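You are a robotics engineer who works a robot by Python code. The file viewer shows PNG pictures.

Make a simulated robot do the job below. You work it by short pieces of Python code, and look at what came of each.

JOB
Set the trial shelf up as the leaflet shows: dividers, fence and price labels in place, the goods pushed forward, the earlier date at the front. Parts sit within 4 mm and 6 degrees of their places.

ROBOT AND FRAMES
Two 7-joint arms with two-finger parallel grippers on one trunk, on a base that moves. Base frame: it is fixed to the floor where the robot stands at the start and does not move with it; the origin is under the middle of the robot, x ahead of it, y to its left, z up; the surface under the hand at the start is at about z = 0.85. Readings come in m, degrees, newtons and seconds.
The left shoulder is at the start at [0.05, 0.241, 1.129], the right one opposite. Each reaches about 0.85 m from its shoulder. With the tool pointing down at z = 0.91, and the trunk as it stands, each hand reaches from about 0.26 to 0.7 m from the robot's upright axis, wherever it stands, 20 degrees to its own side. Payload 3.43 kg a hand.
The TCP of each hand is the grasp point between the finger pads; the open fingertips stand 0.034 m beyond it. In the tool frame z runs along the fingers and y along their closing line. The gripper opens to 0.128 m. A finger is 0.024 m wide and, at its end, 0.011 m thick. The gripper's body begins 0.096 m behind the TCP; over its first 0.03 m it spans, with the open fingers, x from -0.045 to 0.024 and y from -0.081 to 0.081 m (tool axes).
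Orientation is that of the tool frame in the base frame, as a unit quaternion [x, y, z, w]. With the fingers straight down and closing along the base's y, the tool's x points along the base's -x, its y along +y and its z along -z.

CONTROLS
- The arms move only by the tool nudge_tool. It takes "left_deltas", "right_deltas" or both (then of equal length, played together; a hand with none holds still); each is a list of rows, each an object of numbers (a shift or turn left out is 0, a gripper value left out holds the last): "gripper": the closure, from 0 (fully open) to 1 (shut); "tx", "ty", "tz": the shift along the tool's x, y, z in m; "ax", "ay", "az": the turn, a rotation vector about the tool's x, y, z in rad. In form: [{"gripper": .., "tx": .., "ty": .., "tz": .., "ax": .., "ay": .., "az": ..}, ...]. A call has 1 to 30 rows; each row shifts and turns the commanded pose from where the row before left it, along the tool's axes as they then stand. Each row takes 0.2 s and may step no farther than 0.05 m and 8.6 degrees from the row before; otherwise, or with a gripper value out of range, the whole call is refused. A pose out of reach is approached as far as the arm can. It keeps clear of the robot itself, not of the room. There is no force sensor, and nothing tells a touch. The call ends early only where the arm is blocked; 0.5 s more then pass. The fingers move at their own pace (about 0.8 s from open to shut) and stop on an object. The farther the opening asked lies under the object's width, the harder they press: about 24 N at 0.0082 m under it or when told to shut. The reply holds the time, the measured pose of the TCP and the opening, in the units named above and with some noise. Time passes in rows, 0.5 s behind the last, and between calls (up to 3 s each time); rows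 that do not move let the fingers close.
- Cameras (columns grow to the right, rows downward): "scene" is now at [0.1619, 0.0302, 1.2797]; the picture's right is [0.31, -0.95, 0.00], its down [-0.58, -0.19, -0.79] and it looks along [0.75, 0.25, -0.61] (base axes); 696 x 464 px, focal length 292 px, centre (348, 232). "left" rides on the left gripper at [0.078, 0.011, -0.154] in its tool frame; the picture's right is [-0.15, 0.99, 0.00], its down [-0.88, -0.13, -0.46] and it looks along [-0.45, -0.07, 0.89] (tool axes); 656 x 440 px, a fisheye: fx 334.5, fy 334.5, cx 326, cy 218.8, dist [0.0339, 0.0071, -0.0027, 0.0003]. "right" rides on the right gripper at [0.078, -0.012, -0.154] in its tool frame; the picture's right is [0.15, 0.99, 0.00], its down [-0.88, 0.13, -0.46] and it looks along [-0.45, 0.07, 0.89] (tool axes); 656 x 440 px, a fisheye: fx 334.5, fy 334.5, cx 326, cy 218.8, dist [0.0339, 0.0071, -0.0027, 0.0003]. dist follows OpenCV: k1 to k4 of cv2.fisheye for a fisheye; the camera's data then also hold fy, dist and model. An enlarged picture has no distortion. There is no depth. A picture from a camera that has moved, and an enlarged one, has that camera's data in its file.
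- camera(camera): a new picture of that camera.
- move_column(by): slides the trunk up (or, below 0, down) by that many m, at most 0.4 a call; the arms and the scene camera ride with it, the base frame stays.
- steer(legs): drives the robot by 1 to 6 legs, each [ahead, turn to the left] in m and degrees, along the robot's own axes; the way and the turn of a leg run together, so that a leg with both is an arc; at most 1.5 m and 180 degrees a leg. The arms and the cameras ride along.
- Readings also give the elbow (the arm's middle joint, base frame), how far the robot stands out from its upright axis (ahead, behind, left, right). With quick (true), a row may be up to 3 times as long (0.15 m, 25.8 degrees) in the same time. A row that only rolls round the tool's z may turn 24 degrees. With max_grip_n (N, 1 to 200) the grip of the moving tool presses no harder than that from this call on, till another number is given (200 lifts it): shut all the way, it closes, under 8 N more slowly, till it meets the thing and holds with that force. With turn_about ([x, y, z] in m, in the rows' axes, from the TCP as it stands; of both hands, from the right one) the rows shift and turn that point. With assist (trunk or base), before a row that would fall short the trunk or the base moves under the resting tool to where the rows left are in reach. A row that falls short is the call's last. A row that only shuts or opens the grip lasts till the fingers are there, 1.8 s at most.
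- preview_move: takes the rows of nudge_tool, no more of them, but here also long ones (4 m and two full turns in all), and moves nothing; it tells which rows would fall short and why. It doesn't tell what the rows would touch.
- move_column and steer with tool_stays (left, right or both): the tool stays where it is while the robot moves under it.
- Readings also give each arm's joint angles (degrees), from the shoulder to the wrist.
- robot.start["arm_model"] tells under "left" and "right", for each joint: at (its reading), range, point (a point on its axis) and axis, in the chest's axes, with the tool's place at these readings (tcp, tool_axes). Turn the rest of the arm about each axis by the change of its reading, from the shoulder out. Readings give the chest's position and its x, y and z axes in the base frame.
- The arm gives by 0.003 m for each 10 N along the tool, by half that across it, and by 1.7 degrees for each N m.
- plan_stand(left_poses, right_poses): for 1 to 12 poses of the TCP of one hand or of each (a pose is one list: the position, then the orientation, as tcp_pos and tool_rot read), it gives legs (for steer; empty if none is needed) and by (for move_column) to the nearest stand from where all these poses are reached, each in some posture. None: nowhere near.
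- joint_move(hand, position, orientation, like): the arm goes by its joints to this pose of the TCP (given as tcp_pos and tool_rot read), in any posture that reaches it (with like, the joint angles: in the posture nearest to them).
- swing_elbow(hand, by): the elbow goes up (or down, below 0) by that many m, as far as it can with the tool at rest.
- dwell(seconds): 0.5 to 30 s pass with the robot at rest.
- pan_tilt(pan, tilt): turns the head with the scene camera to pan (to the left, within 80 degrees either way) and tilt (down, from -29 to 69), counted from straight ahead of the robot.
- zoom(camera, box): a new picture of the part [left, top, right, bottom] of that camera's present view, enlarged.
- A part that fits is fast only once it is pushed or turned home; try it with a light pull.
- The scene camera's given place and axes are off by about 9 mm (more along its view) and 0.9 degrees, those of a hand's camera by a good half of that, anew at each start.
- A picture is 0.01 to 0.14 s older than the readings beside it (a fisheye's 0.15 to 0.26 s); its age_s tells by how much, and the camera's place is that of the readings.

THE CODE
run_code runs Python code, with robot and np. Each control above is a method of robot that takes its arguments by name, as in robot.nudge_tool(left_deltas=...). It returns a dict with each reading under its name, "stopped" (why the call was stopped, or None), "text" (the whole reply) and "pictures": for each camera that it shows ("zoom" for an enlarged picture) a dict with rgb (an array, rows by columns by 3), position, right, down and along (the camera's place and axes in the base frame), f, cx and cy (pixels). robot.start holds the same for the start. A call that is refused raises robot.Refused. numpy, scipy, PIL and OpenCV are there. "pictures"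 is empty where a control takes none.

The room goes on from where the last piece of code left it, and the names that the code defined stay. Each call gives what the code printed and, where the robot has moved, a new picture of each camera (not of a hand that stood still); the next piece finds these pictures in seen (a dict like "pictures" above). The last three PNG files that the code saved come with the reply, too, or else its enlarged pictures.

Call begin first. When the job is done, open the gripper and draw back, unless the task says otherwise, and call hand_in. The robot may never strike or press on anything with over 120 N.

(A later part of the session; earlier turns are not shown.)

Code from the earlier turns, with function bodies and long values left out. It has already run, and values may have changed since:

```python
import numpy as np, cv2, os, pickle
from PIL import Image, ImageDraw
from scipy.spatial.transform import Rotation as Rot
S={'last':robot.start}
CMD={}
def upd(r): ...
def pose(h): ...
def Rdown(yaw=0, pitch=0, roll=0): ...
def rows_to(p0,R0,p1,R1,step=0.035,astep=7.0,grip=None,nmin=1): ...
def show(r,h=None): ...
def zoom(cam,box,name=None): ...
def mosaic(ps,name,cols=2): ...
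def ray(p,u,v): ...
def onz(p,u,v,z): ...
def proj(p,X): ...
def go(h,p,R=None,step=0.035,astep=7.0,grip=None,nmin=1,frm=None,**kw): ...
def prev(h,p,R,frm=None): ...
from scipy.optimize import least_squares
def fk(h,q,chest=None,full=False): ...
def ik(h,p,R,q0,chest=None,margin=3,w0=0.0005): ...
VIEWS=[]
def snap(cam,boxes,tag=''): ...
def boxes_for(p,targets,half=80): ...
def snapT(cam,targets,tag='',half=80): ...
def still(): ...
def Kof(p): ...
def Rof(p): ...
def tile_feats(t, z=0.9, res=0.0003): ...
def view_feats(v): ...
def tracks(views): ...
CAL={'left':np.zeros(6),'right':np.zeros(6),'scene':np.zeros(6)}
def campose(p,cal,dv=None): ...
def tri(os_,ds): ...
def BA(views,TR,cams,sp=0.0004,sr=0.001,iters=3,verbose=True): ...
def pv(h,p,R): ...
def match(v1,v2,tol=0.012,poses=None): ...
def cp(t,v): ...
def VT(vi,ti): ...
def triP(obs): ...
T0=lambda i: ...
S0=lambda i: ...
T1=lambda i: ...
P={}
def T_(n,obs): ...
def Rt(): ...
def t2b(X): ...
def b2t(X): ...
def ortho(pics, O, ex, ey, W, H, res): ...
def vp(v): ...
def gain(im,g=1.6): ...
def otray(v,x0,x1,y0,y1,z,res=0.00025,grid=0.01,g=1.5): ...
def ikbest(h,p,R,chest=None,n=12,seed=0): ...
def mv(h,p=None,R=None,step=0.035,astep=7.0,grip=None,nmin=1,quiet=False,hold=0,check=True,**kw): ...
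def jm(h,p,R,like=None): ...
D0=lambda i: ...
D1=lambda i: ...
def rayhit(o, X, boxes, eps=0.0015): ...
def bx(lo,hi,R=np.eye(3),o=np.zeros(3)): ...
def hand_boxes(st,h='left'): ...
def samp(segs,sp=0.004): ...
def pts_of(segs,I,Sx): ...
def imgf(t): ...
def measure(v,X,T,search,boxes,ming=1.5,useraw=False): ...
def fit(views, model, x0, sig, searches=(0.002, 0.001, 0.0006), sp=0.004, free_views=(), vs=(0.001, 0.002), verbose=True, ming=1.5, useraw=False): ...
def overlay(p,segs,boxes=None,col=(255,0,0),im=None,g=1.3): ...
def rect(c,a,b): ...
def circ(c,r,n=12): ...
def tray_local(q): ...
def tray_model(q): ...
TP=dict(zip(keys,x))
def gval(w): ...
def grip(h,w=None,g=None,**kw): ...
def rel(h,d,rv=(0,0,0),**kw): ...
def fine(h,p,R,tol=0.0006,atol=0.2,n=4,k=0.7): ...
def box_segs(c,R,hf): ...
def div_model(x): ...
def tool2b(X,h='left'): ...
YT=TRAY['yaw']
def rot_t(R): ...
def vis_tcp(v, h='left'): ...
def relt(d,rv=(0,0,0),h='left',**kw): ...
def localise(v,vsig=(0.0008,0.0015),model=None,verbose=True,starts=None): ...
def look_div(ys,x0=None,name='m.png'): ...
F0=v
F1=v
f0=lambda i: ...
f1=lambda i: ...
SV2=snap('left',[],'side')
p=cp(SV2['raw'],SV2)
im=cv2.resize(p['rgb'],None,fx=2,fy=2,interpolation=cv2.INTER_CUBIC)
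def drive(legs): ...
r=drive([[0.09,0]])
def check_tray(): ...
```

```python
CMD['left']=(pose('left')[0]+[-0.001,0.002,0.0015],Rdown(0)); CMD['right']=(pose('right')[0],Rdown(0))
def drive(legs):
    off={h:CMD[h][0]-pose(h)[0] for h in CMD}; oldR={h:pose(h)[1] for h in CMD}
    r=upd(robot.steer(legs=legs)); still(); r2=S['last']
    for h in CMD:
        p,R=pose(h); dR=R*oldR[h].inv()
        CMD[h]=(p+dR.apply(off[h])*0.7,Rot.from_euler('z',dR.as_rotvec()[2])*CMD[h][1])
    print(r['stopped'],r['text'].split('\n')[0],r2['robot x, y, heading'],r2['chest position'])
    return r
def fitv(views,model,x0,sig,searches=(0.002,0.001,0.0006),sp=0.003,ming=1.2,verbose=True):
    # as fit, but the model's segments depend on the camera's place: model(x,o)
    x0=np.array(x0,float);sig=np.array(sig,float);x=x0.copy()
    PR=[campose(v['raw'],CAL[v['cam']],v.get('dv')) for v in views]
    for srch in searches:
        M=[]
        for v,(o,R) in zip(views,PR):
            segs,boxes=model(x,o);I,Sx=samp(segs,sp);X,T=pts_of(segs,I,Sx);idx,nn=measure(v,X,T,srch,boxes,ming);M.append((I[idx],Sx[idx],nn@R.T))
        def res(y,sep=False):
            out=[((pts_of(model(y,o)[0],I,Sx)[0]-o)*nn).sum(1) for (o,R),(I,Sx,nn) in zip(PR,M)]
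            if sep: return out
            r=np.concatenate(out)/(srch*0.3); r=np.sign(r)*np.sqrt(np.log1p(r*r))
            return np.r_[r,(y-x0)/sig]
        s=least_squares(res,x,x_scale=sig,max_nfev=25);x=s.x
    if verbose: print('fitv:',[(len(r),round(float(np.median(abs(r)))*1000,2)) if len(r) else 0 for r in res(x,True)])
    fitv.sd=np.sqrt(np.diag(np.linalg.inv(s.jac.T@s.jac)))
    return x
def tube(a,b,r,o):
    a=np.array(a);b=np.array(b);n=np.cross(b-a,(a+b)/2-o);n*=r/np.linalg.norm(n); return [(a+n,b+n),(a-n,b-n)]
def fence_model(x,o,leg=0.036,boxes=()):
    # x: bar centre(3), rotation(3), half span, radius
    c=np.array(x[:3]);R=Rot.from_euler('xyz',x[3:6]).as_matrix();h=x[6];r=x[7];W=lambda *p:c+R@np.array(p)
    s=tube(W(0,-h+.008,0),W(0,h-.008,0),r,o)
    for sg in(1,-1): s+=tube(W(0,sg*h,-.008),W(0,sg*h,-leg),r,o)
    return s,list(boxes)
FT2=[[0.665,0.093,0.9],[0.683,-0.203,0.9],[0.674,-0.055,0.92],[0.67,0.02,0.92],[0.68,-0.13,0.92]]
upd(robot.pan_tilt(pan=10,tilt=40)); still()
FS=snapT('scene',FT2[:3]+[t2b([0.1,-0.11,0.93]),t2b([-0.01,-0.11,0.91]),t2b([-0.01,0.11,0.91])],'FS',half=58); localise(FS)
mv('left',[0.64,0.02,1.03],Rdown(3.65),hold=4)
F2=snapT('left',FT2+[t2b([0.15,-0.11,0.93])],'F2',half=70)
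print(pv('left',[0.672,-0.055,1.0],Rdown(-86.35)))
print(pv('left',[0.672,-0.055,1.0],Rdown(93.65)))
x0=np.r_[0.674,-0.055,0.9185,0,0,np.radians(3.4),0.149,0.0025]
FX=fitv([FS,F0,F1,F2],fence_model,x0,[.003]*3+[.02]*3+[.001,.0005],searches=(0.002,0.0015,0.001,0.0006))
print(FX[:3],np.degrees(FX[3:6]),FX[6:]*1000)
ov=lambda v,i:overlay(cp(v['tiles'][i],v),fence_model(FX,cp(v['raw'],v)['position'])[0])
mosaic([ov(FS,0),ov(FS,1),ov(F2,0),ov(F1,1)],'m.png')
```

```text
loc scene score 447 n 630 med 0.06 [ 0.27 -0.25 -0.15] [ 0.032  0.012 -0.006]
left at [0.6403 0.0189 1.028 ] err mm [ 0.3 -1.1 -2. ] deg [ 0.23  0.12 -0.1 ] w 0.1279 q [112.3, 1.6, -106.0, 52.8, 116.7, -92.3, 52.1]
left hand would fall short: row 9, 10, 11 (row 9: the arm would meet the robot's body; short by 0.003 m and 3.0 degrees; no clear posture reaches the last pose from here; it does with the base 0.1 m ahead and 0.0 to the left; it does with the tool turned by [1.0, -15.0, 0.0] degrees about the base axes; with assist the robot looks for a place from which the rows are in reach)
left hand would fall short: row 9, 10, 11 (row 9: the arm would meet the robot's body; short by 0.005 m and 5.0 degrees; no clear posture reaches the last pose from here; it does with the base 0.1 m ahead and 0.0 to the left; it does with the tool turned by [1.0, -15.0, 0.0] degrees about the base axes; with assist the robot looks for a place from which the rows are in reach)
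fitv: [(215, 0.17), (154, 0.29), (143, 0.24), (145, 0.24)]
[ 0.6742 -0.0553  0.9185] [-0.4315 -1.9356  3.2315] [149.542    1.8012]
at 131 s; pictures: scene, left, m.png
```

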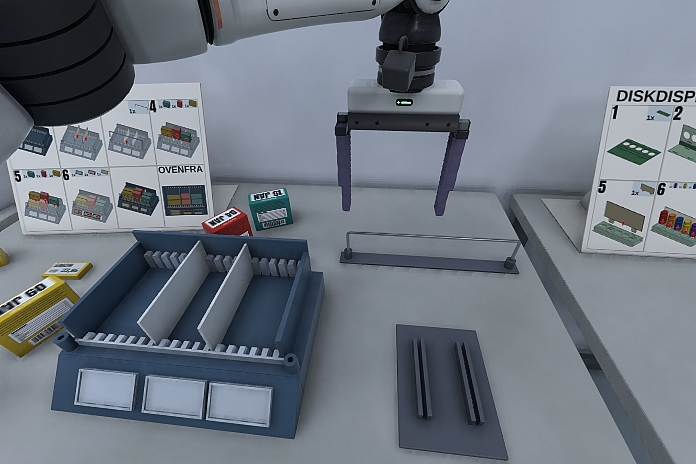

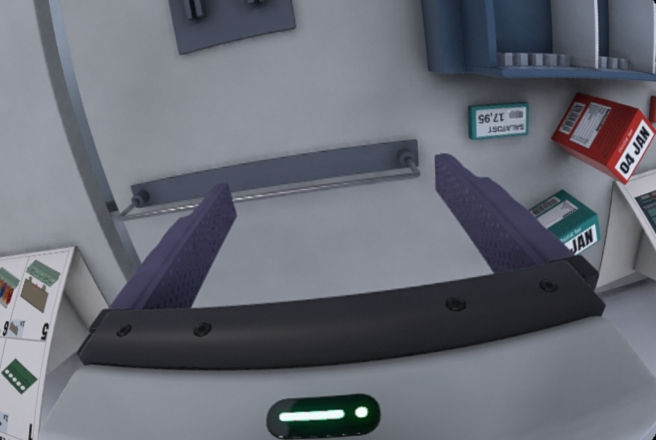

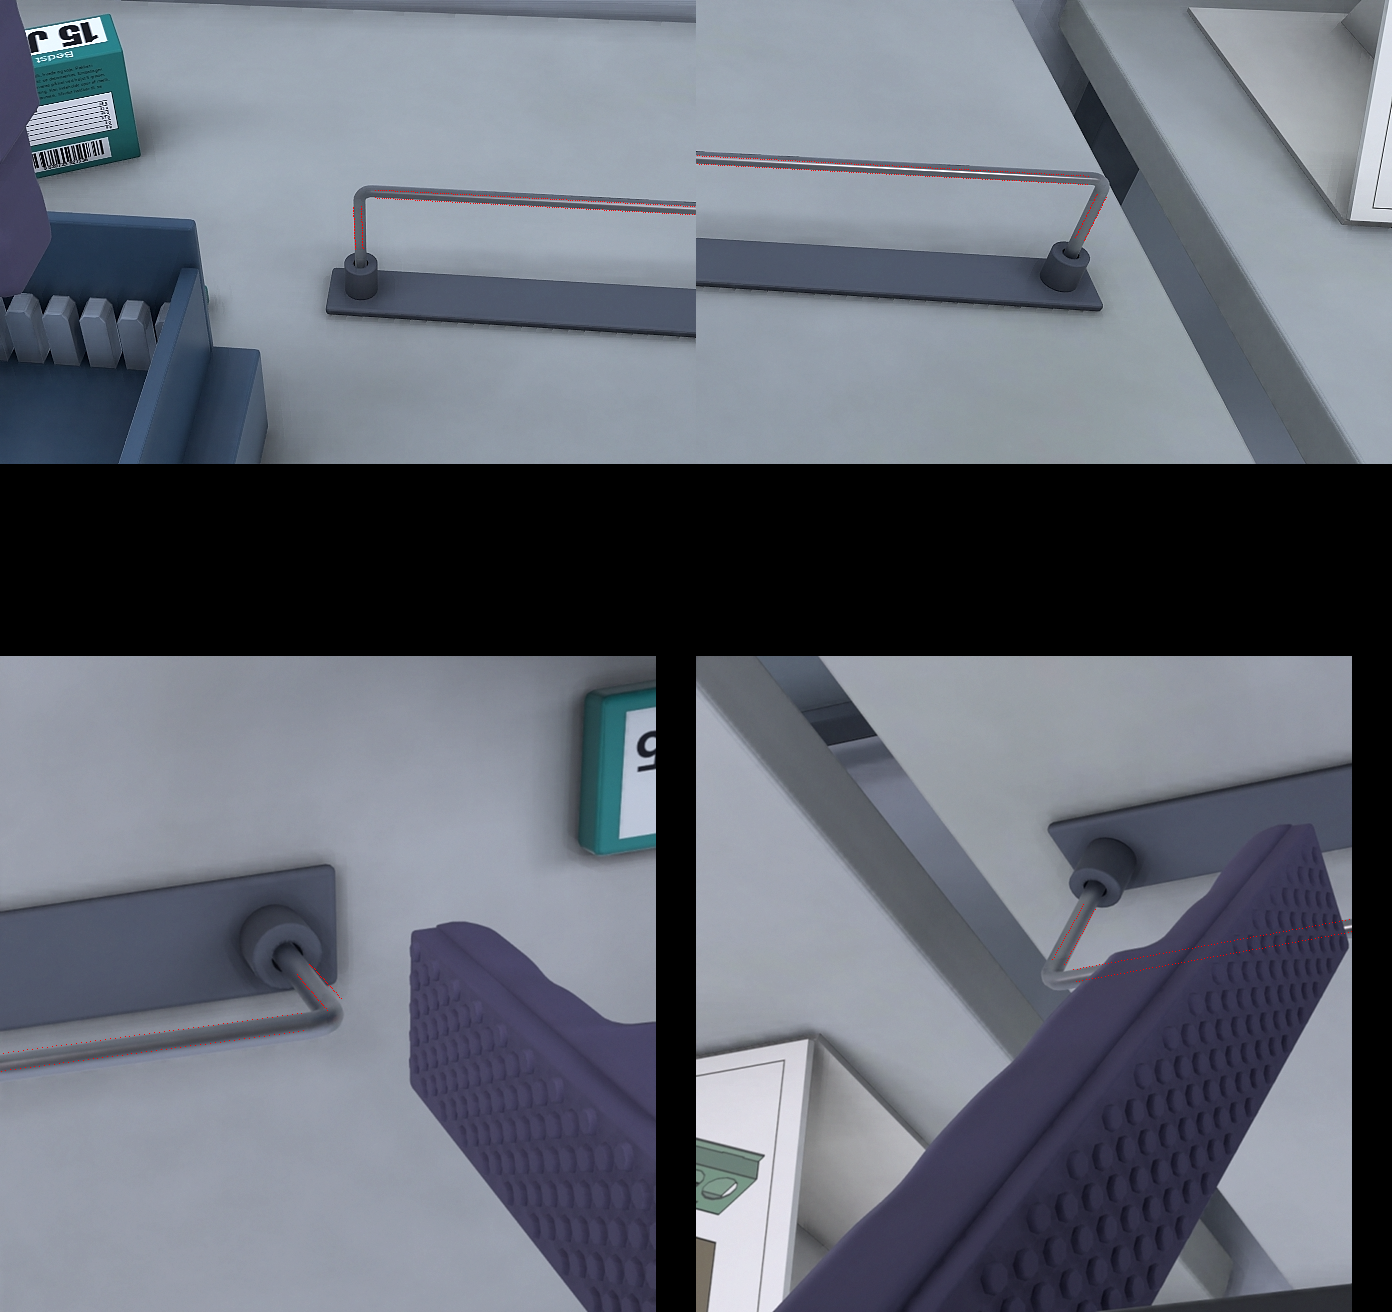

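```python
FX=fitv([FS,F0,F1,F2],fence_model,np.r_[0.6745,-0.0555,0.9185,0,0,np.radians(3.5),0.149,0.0025],[.002]*3+[.005,.02,.005]+[.00005,.00002],searches=(0.001,0.0008,0.0006))
print(FX[:3],np.degrees(FX[3:6]),FX[6:]*1000)
def Rfence(tilt): return Rt()*Rot.from_euler('y',-tilt,degrees=True)*Rdown(-90)
RF=Rfence(20); zf=RF.apply([0,0,1]); print(zf)
gF=FX[:3]-zf*0.020
print(pv('left',gF+[0,0,0.07],RF))
p0,R0=CMD['left']
rows=rows_to(p0,R0,gF-zf*0.07,RF,0.05,8.5)+rows_to(gF-zf*0.07,RF,gF,RF)+rows_to(gF,RF,gF+[0,0,0.05],RF)+rows_to(gF+[0,0,0.05],RF,[0.6,0.0,1.06],RF)
print(robot.preview_move(left_deltas=rows)['text'])
ch0=(np.array([0,0,1.13]),np.eye(3))
for z in (0.98,1.06): print(ik('left',t2b([0,0,z])-zf*0.02,RF,np.array([125,55,-105,120,110,-95,-40.]),chest=ch0))
```

```text
fitv: [(222, 0.07), (176, 0.08), (138, 0.02), (100, 0.35)]
[ 0.6738 -0.0558  0.9202] [-0.0748 -3.519   3.5701] [148.9432   2.6243]
[ 0.3413  0.0218 -0.9397]
every row is in reach
every row is in reach
(array([ 123.437 ,   67.2219, -106.8245,  131.2194,   90.4667,  -84.429 ,  -23.3562]), np.float64(0.0001921942351057621), np.float64(4.6118024349297536e-05))
(array([ 131.9168,   63.7231, -101.4225,  123.8153,  101.9681,  -92.6997,  -27.3112]), np.float64(8.489474720028297e-05), np.float64(2.263763902324159e-05))
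at 131 s; pictures: scene
```

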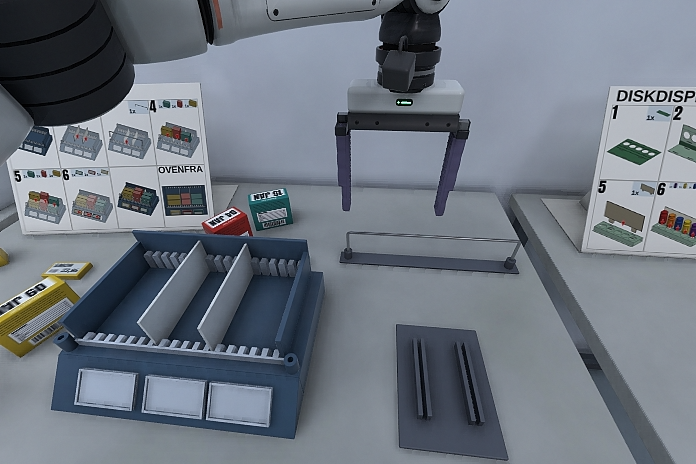

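```python
mv('left',gF-zf*0.07,RF,grip=gval(0.03),hold=2)
mv('left',gF,RF,step=0.015,hold=3)
v=snapT('left',[FX[:3],FX[:3]+Rt().apply([0,0.07,0])],'g',half=70)
vs=snapT('scene',[FX[:3]],'gs',half=58)
mosaic(v['tiles']+vs['tiles'],'m.png')
p,R=pose('left'); print('bar in tool',R.inv().apply(FX[:3]-p)*1000)
```

```text
left at [ 0.6453 -0.0595  1.0026] err mm [ 2.3 -1.7 -2.2] deg [-0.06  0.03 -0.04] w 0.0304 q [112.6, -3.6, -105.1, 66.9, 98.2, -78.2, -17.5]
left at [ 0.6674 -0.0591  0.9365] err mm [ 0.5 -2.9 -2.5] deg [-0.06  0.03 -0.04] w 0.0304 q [105.9, -5.4, -109.6, 62.7, 94.9, -72.3, -18.5]
bar in tool [ 2.9089  0.6121 17.5384]
at 136 s; pictures: scene, left, m.png
```

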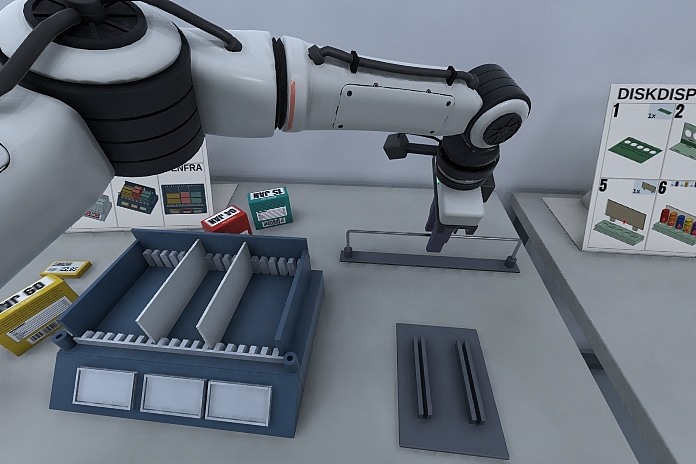

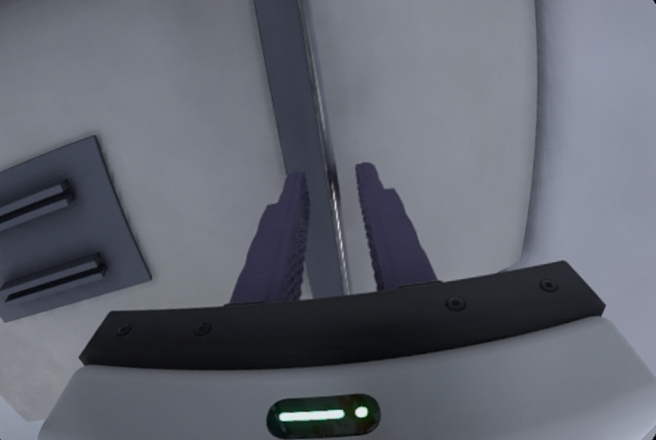

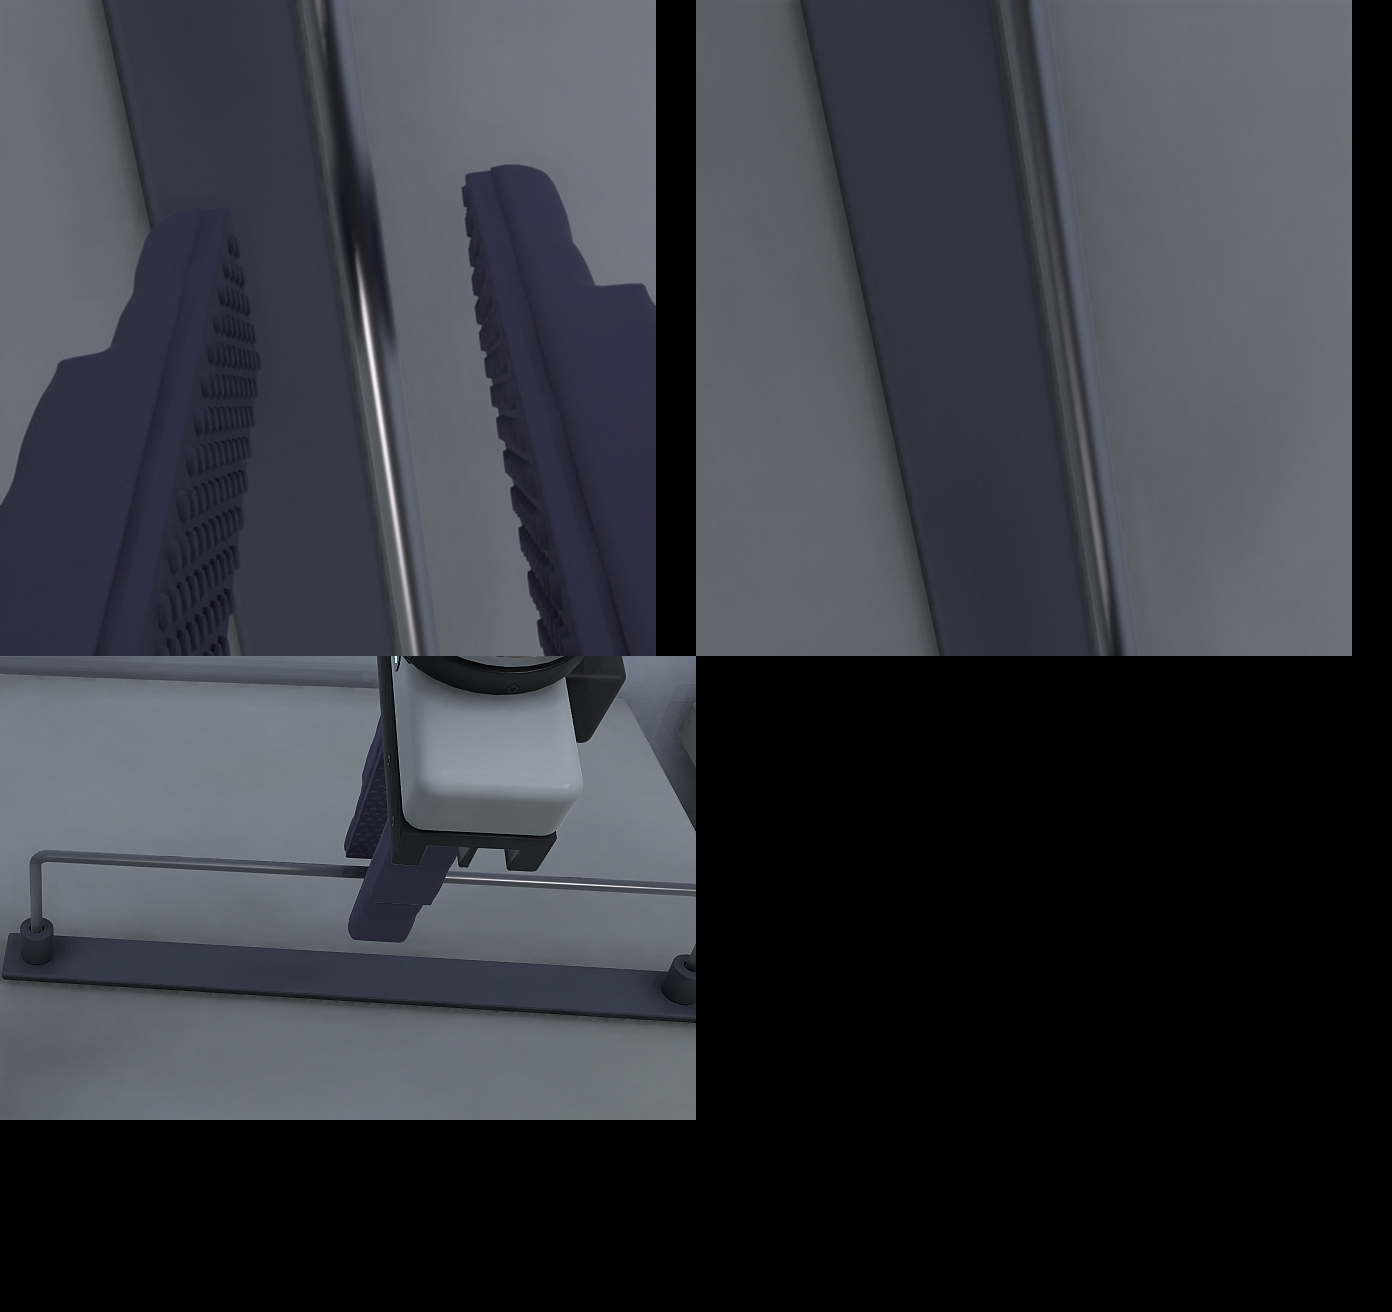

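```python
CMD['left']=(CMD['left'][0]+[0.001,-0.002,-0.002],CMD['left'][1])
grip('left',0.012); grip('left',g=1.0); pF0,RF0=pose('left'); print(RF0.inv().apply(FX[:3]-pF0)*1000)
rel('left',[-0.0003,0,0.012],step=0.004)
rel('left',[-0.0005,0,0.02],step=0.006,hold=3)
vs=snapT('scene',[FX[:3]+Rt().apply([0,0.149,0]),FX[:3]+Rt().apply([0,-0.149,0])],'gs',half=40)
mosaic(vs['tiles'],'m.png')
```

```text
width 0.0123 None
width 0.0043 None
[ 2.8092  0.572  17.6303]
left at [ 0.6686 -0.0585  0.9484] err mm [ 1.  -0.3 -0.6] deg [-0.06  0.03 -0.04] w 0.0043 q [106.8, -5.2, -108.7, 62.5, 95.4, -73.4, -19.1]
left at [ 0.6668 -0.0574  0.9663] err mm [-0.3  0.8 -2.7] deg [-0.06  0.03 -0.04] w 0.0043 q [108.3, -5.1, -107.1, 61.9, 96.2, -75.5, -20.1]
at 141 s; pictures: scene, left, m.png
```

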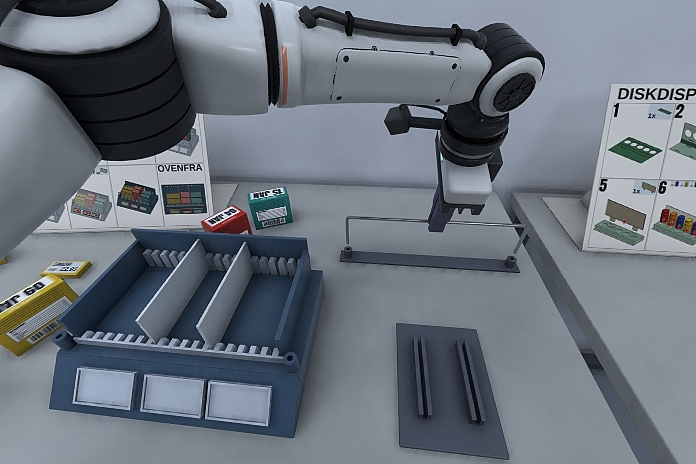

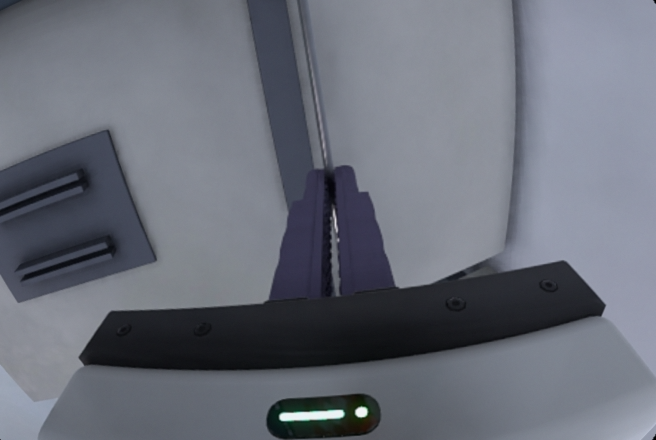

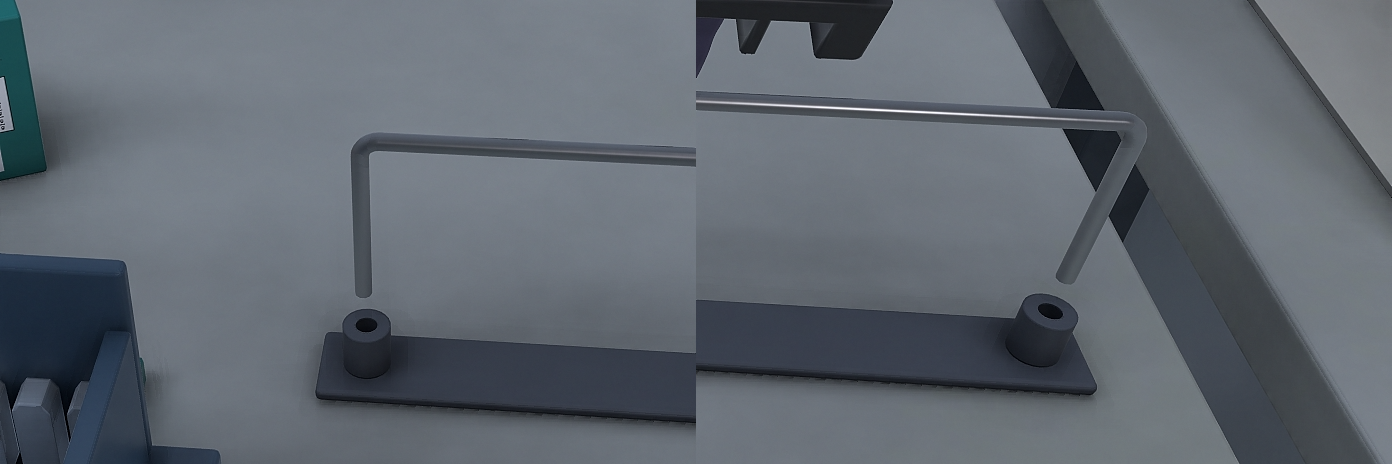

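```python
def fence_views(tag,c=None):
    p,R=pose('left'); c=p+R.apply([0.003,0,0.0176])
    return snapT('scene',[c+Rt().apply([0,0.135,-0.035]),c+Rt().apply([0,-0.135,-0.035])],tag,half=45)
mv('left',[0.62,0.0,1.08],step=0.025,hold=2)
drive([[-0.09,0]])
upd(robot.pan_tilt(pan=25,tilt=42))
mv('left',[0.45,0.05,1.08],RF,step=0.025,hold=3); H1=fence_views('H1')
tF=t2b([0,-0.003,0.9235+0.064+0.03])-zf*0.0176
mv('left',tF+[0,0,0.04],RF,step=0.025)
mv('left',tF,RF,step=0.015,hold=3); H2=fence_views('H2')
mosaic(H1['tiles']+H2['tiles'],'m.png')
Rr=Rdown(90,45); pr=np.array([0.36,-0.05,1.03]); print(pr+Rr.apply([.078,-.012,-.154]))
print(ikbest('right',pr,Rr,n=10))
```

```text
left at [0.6208 0.0003 1.0817] err mm [0.8 0.3 1.7] deg [-0.06  0.03 -0.04] w 0.0043 q [121.6, 7.9, -101.4, 77.5, 103.1, -84.3, -18.9]
None time_s: 143.8 [-0.0007, 0.0008, -0.0] [-0.0009, 0.0011, 1.129]
left at [0.4496 0.0505 1.0808] err mm [-0.4  0.5  0.8] deg [-0.06  0.03 -0.04] w 0.0043 q [126.8, 21.4, -99.5, 102.4, 104.6, -84.8, -7.7]
left at [0.406  0.2657 1.0752] err mm [1.4 0.8 1.2] deg [-0.06  0.03 -0.04] w 0.0043 q [131.7, 63.3, -102.1, 123.4, 101.6, -92.0, -27.4]
left at [0.4051 0.2685 1.0357] err mm [0.5 3.6 1.7] deg [-0.06  0.03 -0.04] w 0.0043 q [127.4, 65.6, -104.0, 127.7, 96.3, -88.3, -25.5]
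[ 0.372  -0.214   1.0837]
[(np.float64(14.8), array([ 89.,  55., -75., 125., -66.,  60., 157.])), (np.float64(19.5), array([ 75.,  52., -58., 124., 108., -69., -19.]))]
at 151 s; pictures: scene, right, left, m.png
```

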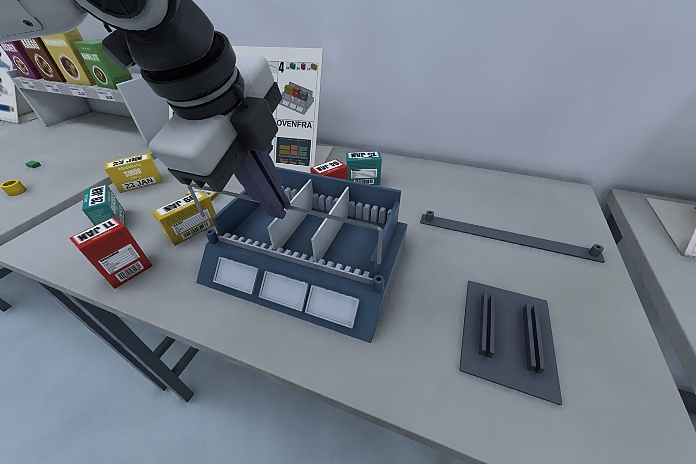

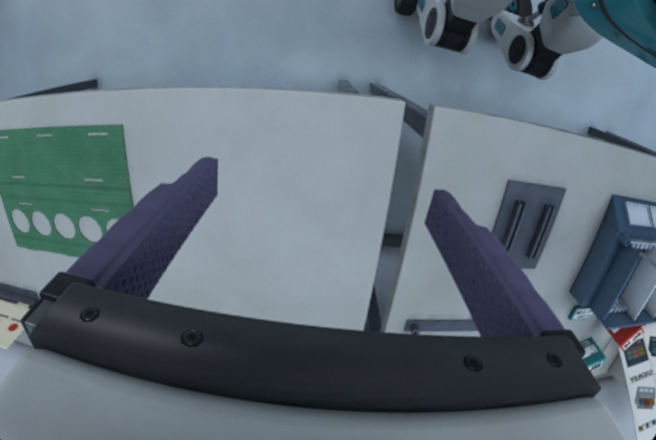

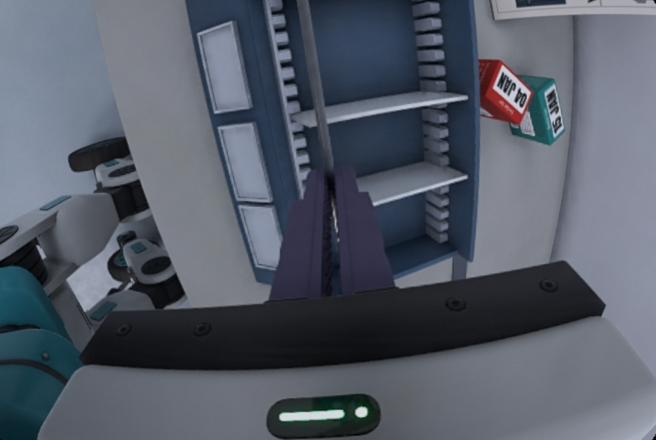

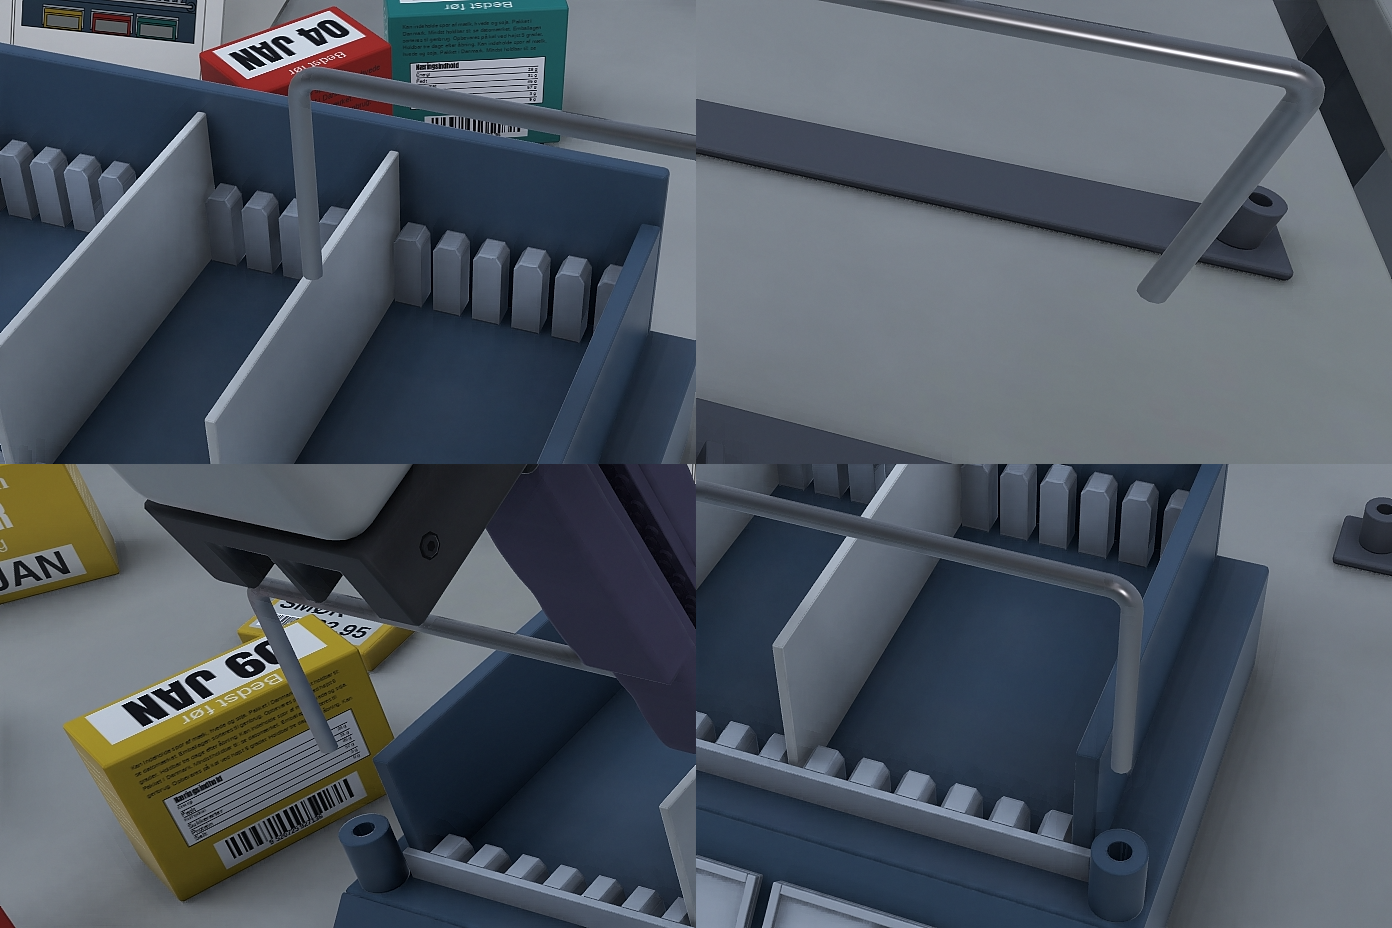

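```python
p1=np.array([0.38,-0.20,1.10])
q1,e1,e2=ik('right',p1,Rr,np.array([85,60,-70,115,108,-80,-25.]),margin=8); print(q1,e1,e2)
q0=np.array(S['last']['right_joint angles'])
for s in np.linspace(0,1,7):
    p,R,pts=fk('right',q0+(q1-q0)*s,full=True); print(p,R.apply([0,0,1]),pts[3])
try:
    jm('right',p1,Rr,q1)
    mv('right',[0.37,-0.03,1.02],Rr,hold=3)
except robot.Refused as e: print('refused',e)
```

```text
[ 86.2362  71.0263 -58.8531 110.5804 131.45   -83.8565 -42.7158] 0.00016487172776827032 3.658404974483057e-05
[ 0.3386 -0.4197  1.1409] [ 0.0007  0.0016 -1.    ] [ 0.0941 -0.528   1.2388]
[ 0.376  -0.2309  1.1974] [ 0.0944  0.7162 -0.6914] [ 0.1153 -0.5274  1.229 ]
[ 0.4042 -0.1514  1.3465] [0.1647 0.9862 0.0166] [ 0.1337 -0.5271  1.2149]
[ 0.4927 -0.199   1.4298] [0.5047 0.7372 0.4492] [ 0.1486 -0.5271  1.1971]
[ 0.5813 -0.2537  1.3475] [0.8593 0.4783 0.1813] [ 0.1591 -0.5274  1.1767]
[ 0.5484 -0.2332  1.1842] [ 0.7108  0.5569 -0.4298] [ 0.1649 -0.5279  1.1545]
[ 0.38 -0.2   1.1 ] [ 0.      0.7071 -0.7071] [ 0.1657 -0.5287  1.1317]
right pos [0.3782, -0.1996, 1.1001] rot [0.654, -0.652, -0.273, -0.27] w 0.1278 q [88.7, 70.8, -60.4, 109.9, 132.4, -84.3, -42.4]
right at [ 0.3678 -0.0299  1.02  ] err mm [-2.2  0.1  0. ] deg [0.15 0.16 0.24] w 0.1278 q [83.6, 50.4, -70.9, 122.6, 108.8, -61.2, -20.1]
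at 159 s; pictures: scene, right
```

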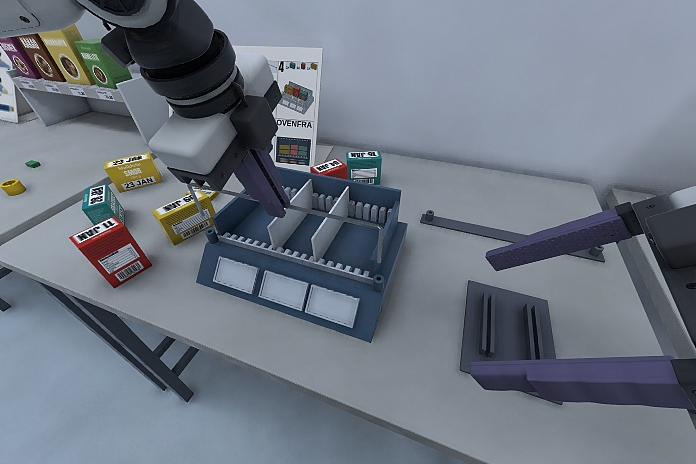

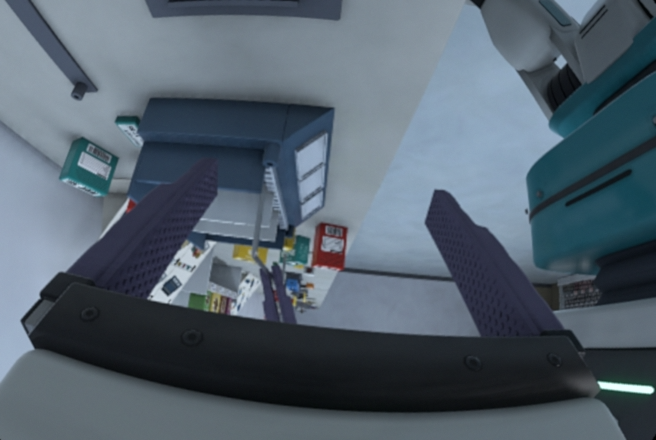

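```python
still()
RT=[t2b([0,-0.149,0.945]),t2b([0,0.149,0.945]),t2b([-0.03,-0.12,0.89]),t2b([0.12,-0.13,0.94])]
RV=snapT('right',RT,'R0',half=55)
s,b=tray_model(TP)
mosaic([overlay(cp(t,RV),s,b) for t in RV['tiles']],'m.png')
```

```text
at 160 s; pictures: scene, m.png
```

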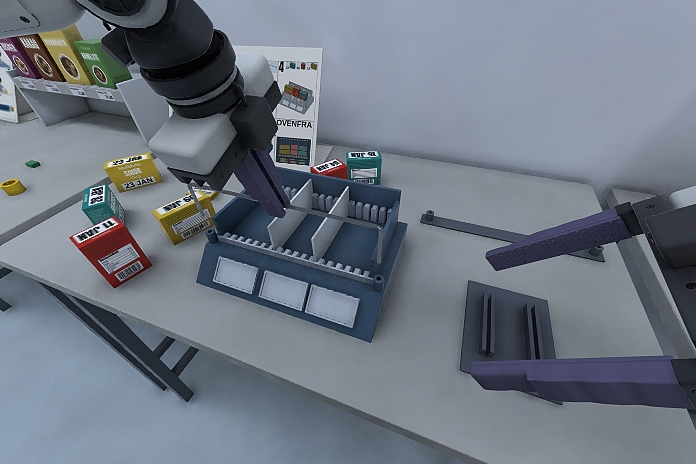

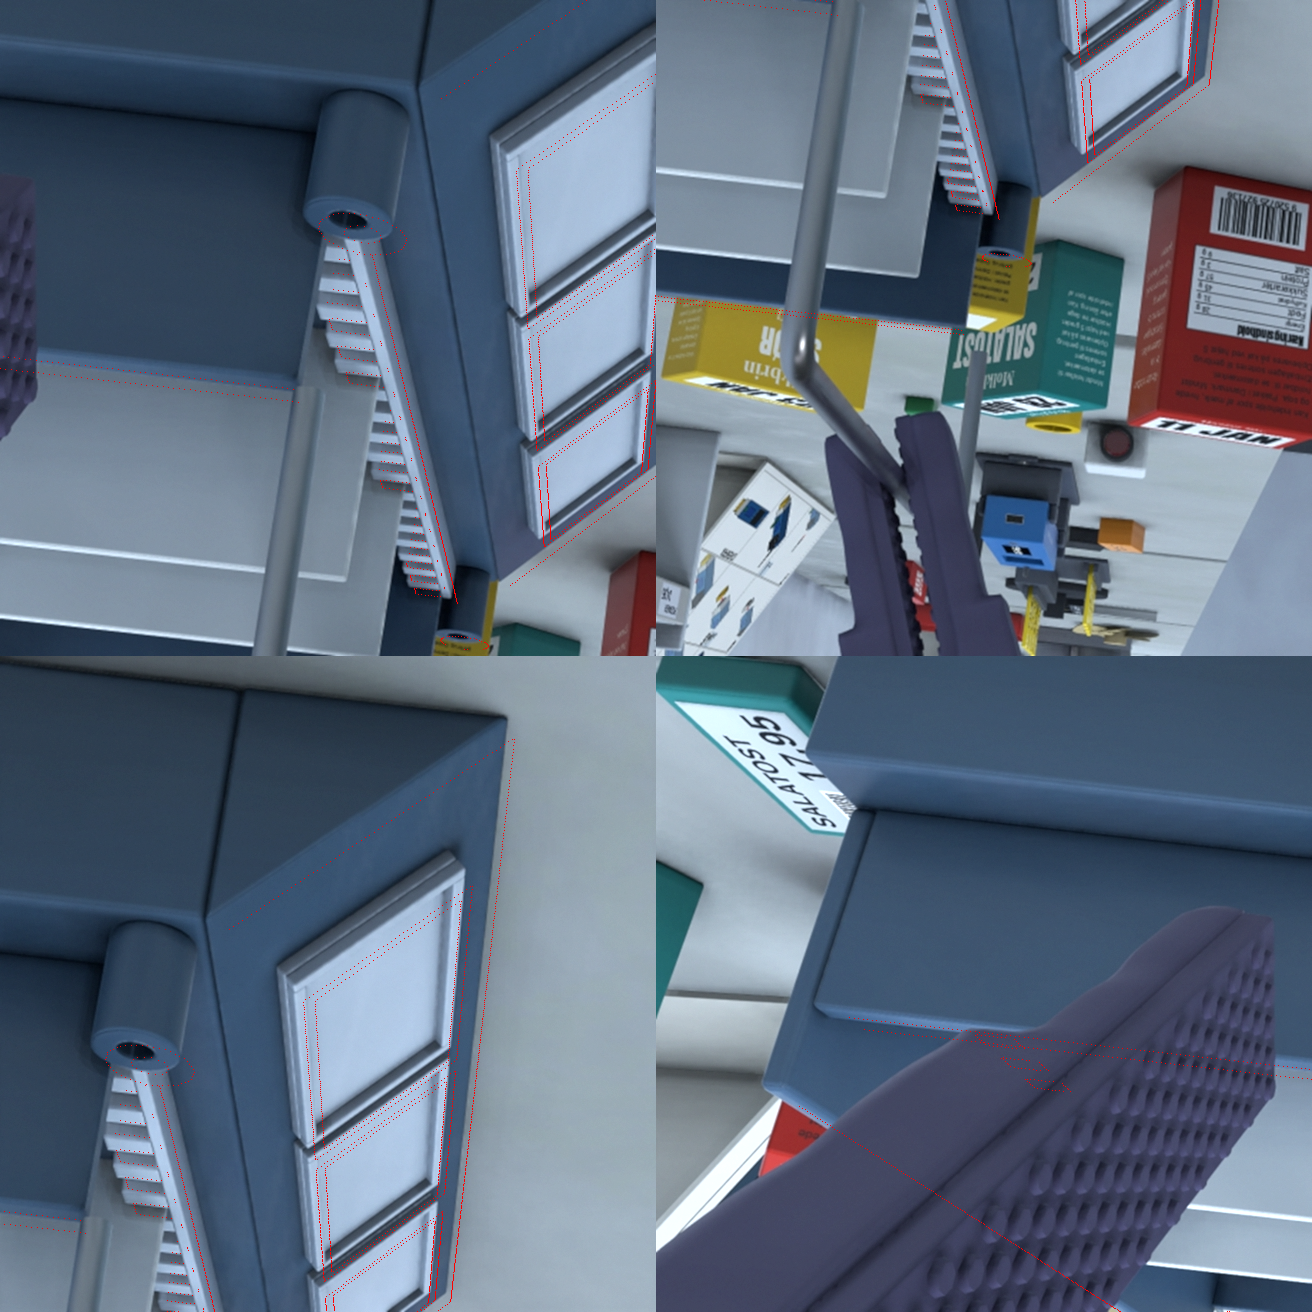

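```python
obs=[(0,347,219,[0,-.149,.9235]),(1,347,254,[0,.149,.9235]),(2,506,61,[-.0594,-.1586,.8517]),(1,547,77,[-.0594,.1586,.8517]),(3,160,349,[.154,-.1395,.9515])]
def f(c):
    CAL['right']=c
    return np.r_[np.concatenate([proj(cp(RV['tiles'][i],RV),t2b(X))[0]-[u,w] for i,u,w,X in obs])/2,c[:3]/0.005,c[3:]/0.01]
s=least_squares(f,np.zeros(6),x_scale=0.001); CAL['right']=s.x; print(s.x[:3]*1000,np.degrees(s.x[3:]),f(s.x)[:10]*2)
localise(RV,vsig=(0.002,0.004))
def fence_model2(x,o,boxes=None):
    c=np.array(x[:3]);R=Rot.from_euler('xyz',x[3:6]).as_matrix();h=x[6];r=x[7];L=x[8];W=lambda *p:c+R@np.array(p)
    s=tube(W(0,-h+.008,0),W(0,h-.008,0),r,o)
    for sg in(1,-1):
        s+=tube(W(0,sg*h,-.008),W(0,sg*h,-L+.001),r,o)
        t=W(0,sg*h,-L); d=t-o; d=d-R[:,2]*(d@R[:,2]); d/=np.linalg.norm(d); n=np.cross(d,R[:,2])
        s+=[(t-d*r*0.97-n*.0006,t-d*r*0.97+n*.0006)]*4
    return s,(tray_model(TP)[1] if boxes is None else boxes)
def fence_now(x0=None,name='m.png',reloc=False):
    p,R=pose('left')
    if x0 is None:
        Rf=R*FH['R']; x0=np.r_[p+R.apply(FH['c']),Rf.as_euler('xyz'),0.149,FH['r'],FH['L']]
    zc=x0[2]-0.045
    vr=snapT('right',[t2b([0,-0.149,zc-0.005]),t2b([0,0.149,zc]),t2b([0,-0.14,zc+0.04])]+([t2b([-0.03,-0.12,0.89])] if reloc else []),'r',half=55); vr['dv']=RV['dv'].copy()
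    vs=snapT('scene',[t2b([0,0.14,zc]),t2b([0,-0.14,zc]),t2b([-0.01,0,zc])],'s',half=45)
    localise(vs,starts=[(0,0,0)]); localise(vr,vsig=(0.002,0.004),starts=[(0,0,0)])
    x=fitv([vr,vs],fence_model2,x0,[.002]*3+[.01,.03,.01]+[.00005,.00003,FH['sL']],searches=FH['srch'],sp=0.002,ming=0.8)
    c=x[:3];Rf=Rot.from_euler('xyz',x[3:6])
    tips=[b2t(c+Rf.apply([0,sg*x[6],-x[8]]))*1000-[0,sg*149.05,923.5] for sg in(1,-1)]
    print('bar',b2t(c)*1000,'rot',rot_t(Rf),'r,L',x[7:]*1000,'\n tipL-hole',tips[0].round(2),'tipR-hole',tips[1].round(2))
    ims=[]
    for v,sg in((vr,1),(vr,-1),(vs,1),(vs,-1)):
        q=cp(v['tiles'][(1 if sg>0 else 0) if v is vr else (0 if sg>0 else 1)],v)
        im=overlay(q,fence_model2(x,q['position'])[0],g=1.5)
        im=overlay(q,[(t2b([0,sg*.14905,.9235]),t2b([0,sg*.14905,.96]))]+circ(t2b([0,sg*.14905,.9235]),.0033),col=(0,255,0),im=im)
        u,w=proj(q,t2b([0,sg*.149,max(.935,(0.9235+x[2]-x[8])/2)]))[0]; hh=130
        M=np.array([[2.5,0,-(u-hh)*2.5],[0,2.5,-(w-hh)*2.5]]); ims.append(cv2.warpAffine(im,M,(650,650),flags=cv2.INTER_CUBIC))
    mosaic(ims,name)
    FH['last']=(x,tips,vr,vs)
    return x,tips
r0=lambda i:cp(RV['tiles'][i],RV); h2=lambda i:cp(H2['tiles'][i],H2)
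T_('tipR',[(r0(0),313,390),(h2(1),426,304)]); T_('tipL',[(r0(1),322,350),(h2(0),330,285)])
T_('corR',[(r0(1),141,370),(h2(1),436,124)])
print(b2t(P['tipR'])*1000,b2t(P['tipL'])*1000,b2t(P['corR'])*1000)
p,R=pose('left'); print(b2t(p+R.apply([0.0028,0,0.0176]))*1000)
```

```text
[2.3765 1.5408 5.2546] [-0.0865 -0.0851 -0.0043] [ 0.5609 -0.358  -2.5455 -0.175  -0.426   0.0428  1.9855  0.0143  0.343   0.5519]
loc right score 474 n 663 med 0.05 [ 0.96  0.57 -1.55] [0.135 0.012 0.107]
tipR [0.4211 0.1212 0.9559] [0.06 0.06]
tipL [0.4035 0.4198 0.9551] [0.11 0.11]
corR [0.4198 0.1219 1.0195] [0.02 0.02]
[   1.374  -147.5277  955.8685] [  2.7061 151.6169 955.1161] [   0.0902 -146.7393 1019.4584]
[   0.7379    3.3075 1019.3546]
at 160 s; pictures: none, as the robot has not moved
```

```python
FH=dict(sL=0.001,srch=(0.001,0.0007,0.0005))
x0=np.r_[t2b([0.0007,0.002,1.0194]),np.radians([-0.14,-1.2,YT-0.25]),0.149,0.0025,0.064]
x,tips=fence_now(x0)
```

```text
loc scene score 289 n 425 med 0.07 [ 0.08 -0.3  -0.42] [0.051 0.009 0.007]
loc right score 290 n 426 med 0.06 [ 0.53  0.76 -1.21] [0.092 0.014 0.042]
fitv: [(91, 0.06), (149, 0.08)]
bar [   0.6891    1.8072 1019.5784] rot [ 0.015  -1.3458 -0.0591] r,L [ 2.6624 63.4758] 
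 tipL-hole [ 2.33  1.77 32.66] tipR-hole [ 2.03  1.88 32.58]
at 160 s; pictures: m.png
```

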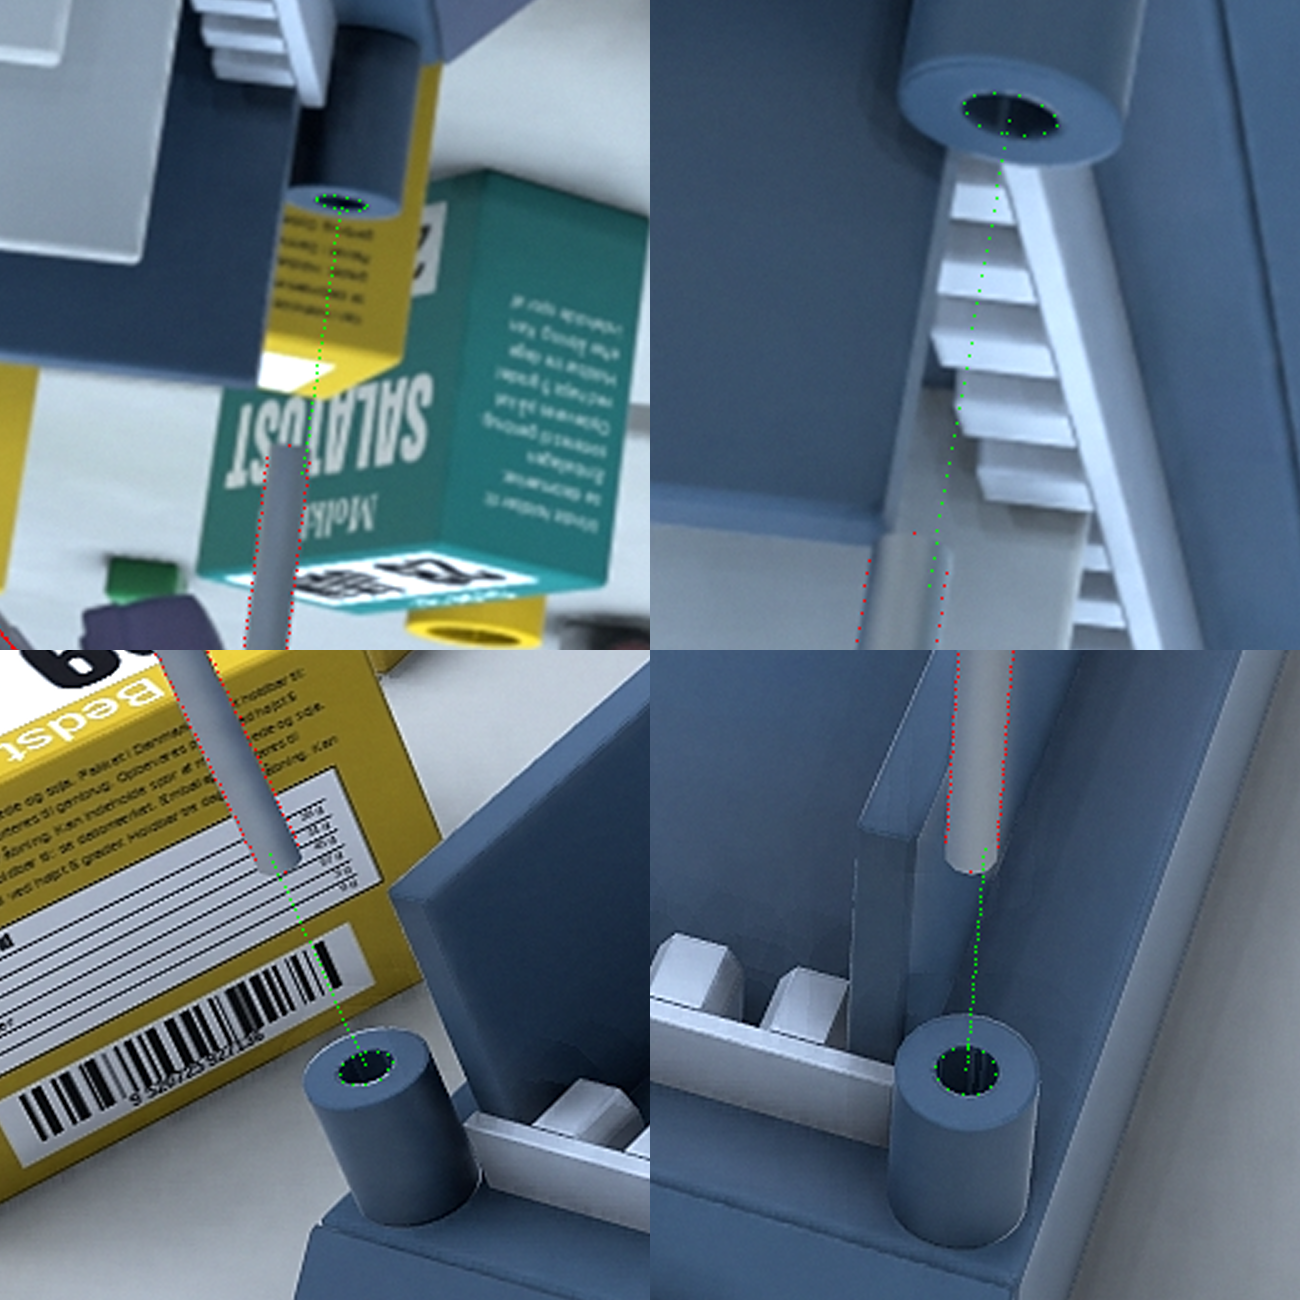

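```python
p,R=pose('left'); Rf=Rot.from_euler('xyz',x[3:6])
FH.update(c=R.inv().apply(x[:3]-p),R=R.inv()*Rf,r=x[7],L=x[8],sL=0.00005,srch=(0.0015,0.001,0.0007,0.0005))
def turn_about(h,pt,rv,d,**kw):
    p,R=CMD[h]; pm=pose(h)[0]; dR=Rot.from_rotvec(rv)
    return mv(h,p+np.array(d)+(dR.apply(pm-pt)-(pm-pt)),dR*R,**kw)
tipc=x[:3]+Rf.apply([0,0,-x[8]])
turn_about('left',tipc,Rt().apply(np.radians([0,1.3,0.05])),Rt().apply([-0.0021,-0.0008,-0.024]),step=0.008,hold=3)
still()
x,tips=fence_now()
```

```text
left at [0.4044 0.2672 1.013 ] err mm [0.1 3.1 2.8] deg [-0.17  0.05 -0.19] w 0.0043 q [126.5, 65.7, -107.5, 128.5, 94.6, -85.6, -25.0]
loc scene score 324 n 449 med 0.06 [0.46 0.12 0.34] [-0.001  0.112 -0.033]
loc right score 326 n 472 med 0.06 [ 1.09  0.88 -1.7 ] [0.136 0.006 0.114]
fitv: [(152, 0.08), (174, 0.06)]
bar [  0.106   1.483 994.566] rot [-0.0322  0.1144  0.0276] r,L [ 2.7368 63.462 ] 
 tipL-hole [-0.09  1.4   7.52] tipR-hole [0.05 1.49 7.69]
at 161 s; pictures: scene, left, m.png
```

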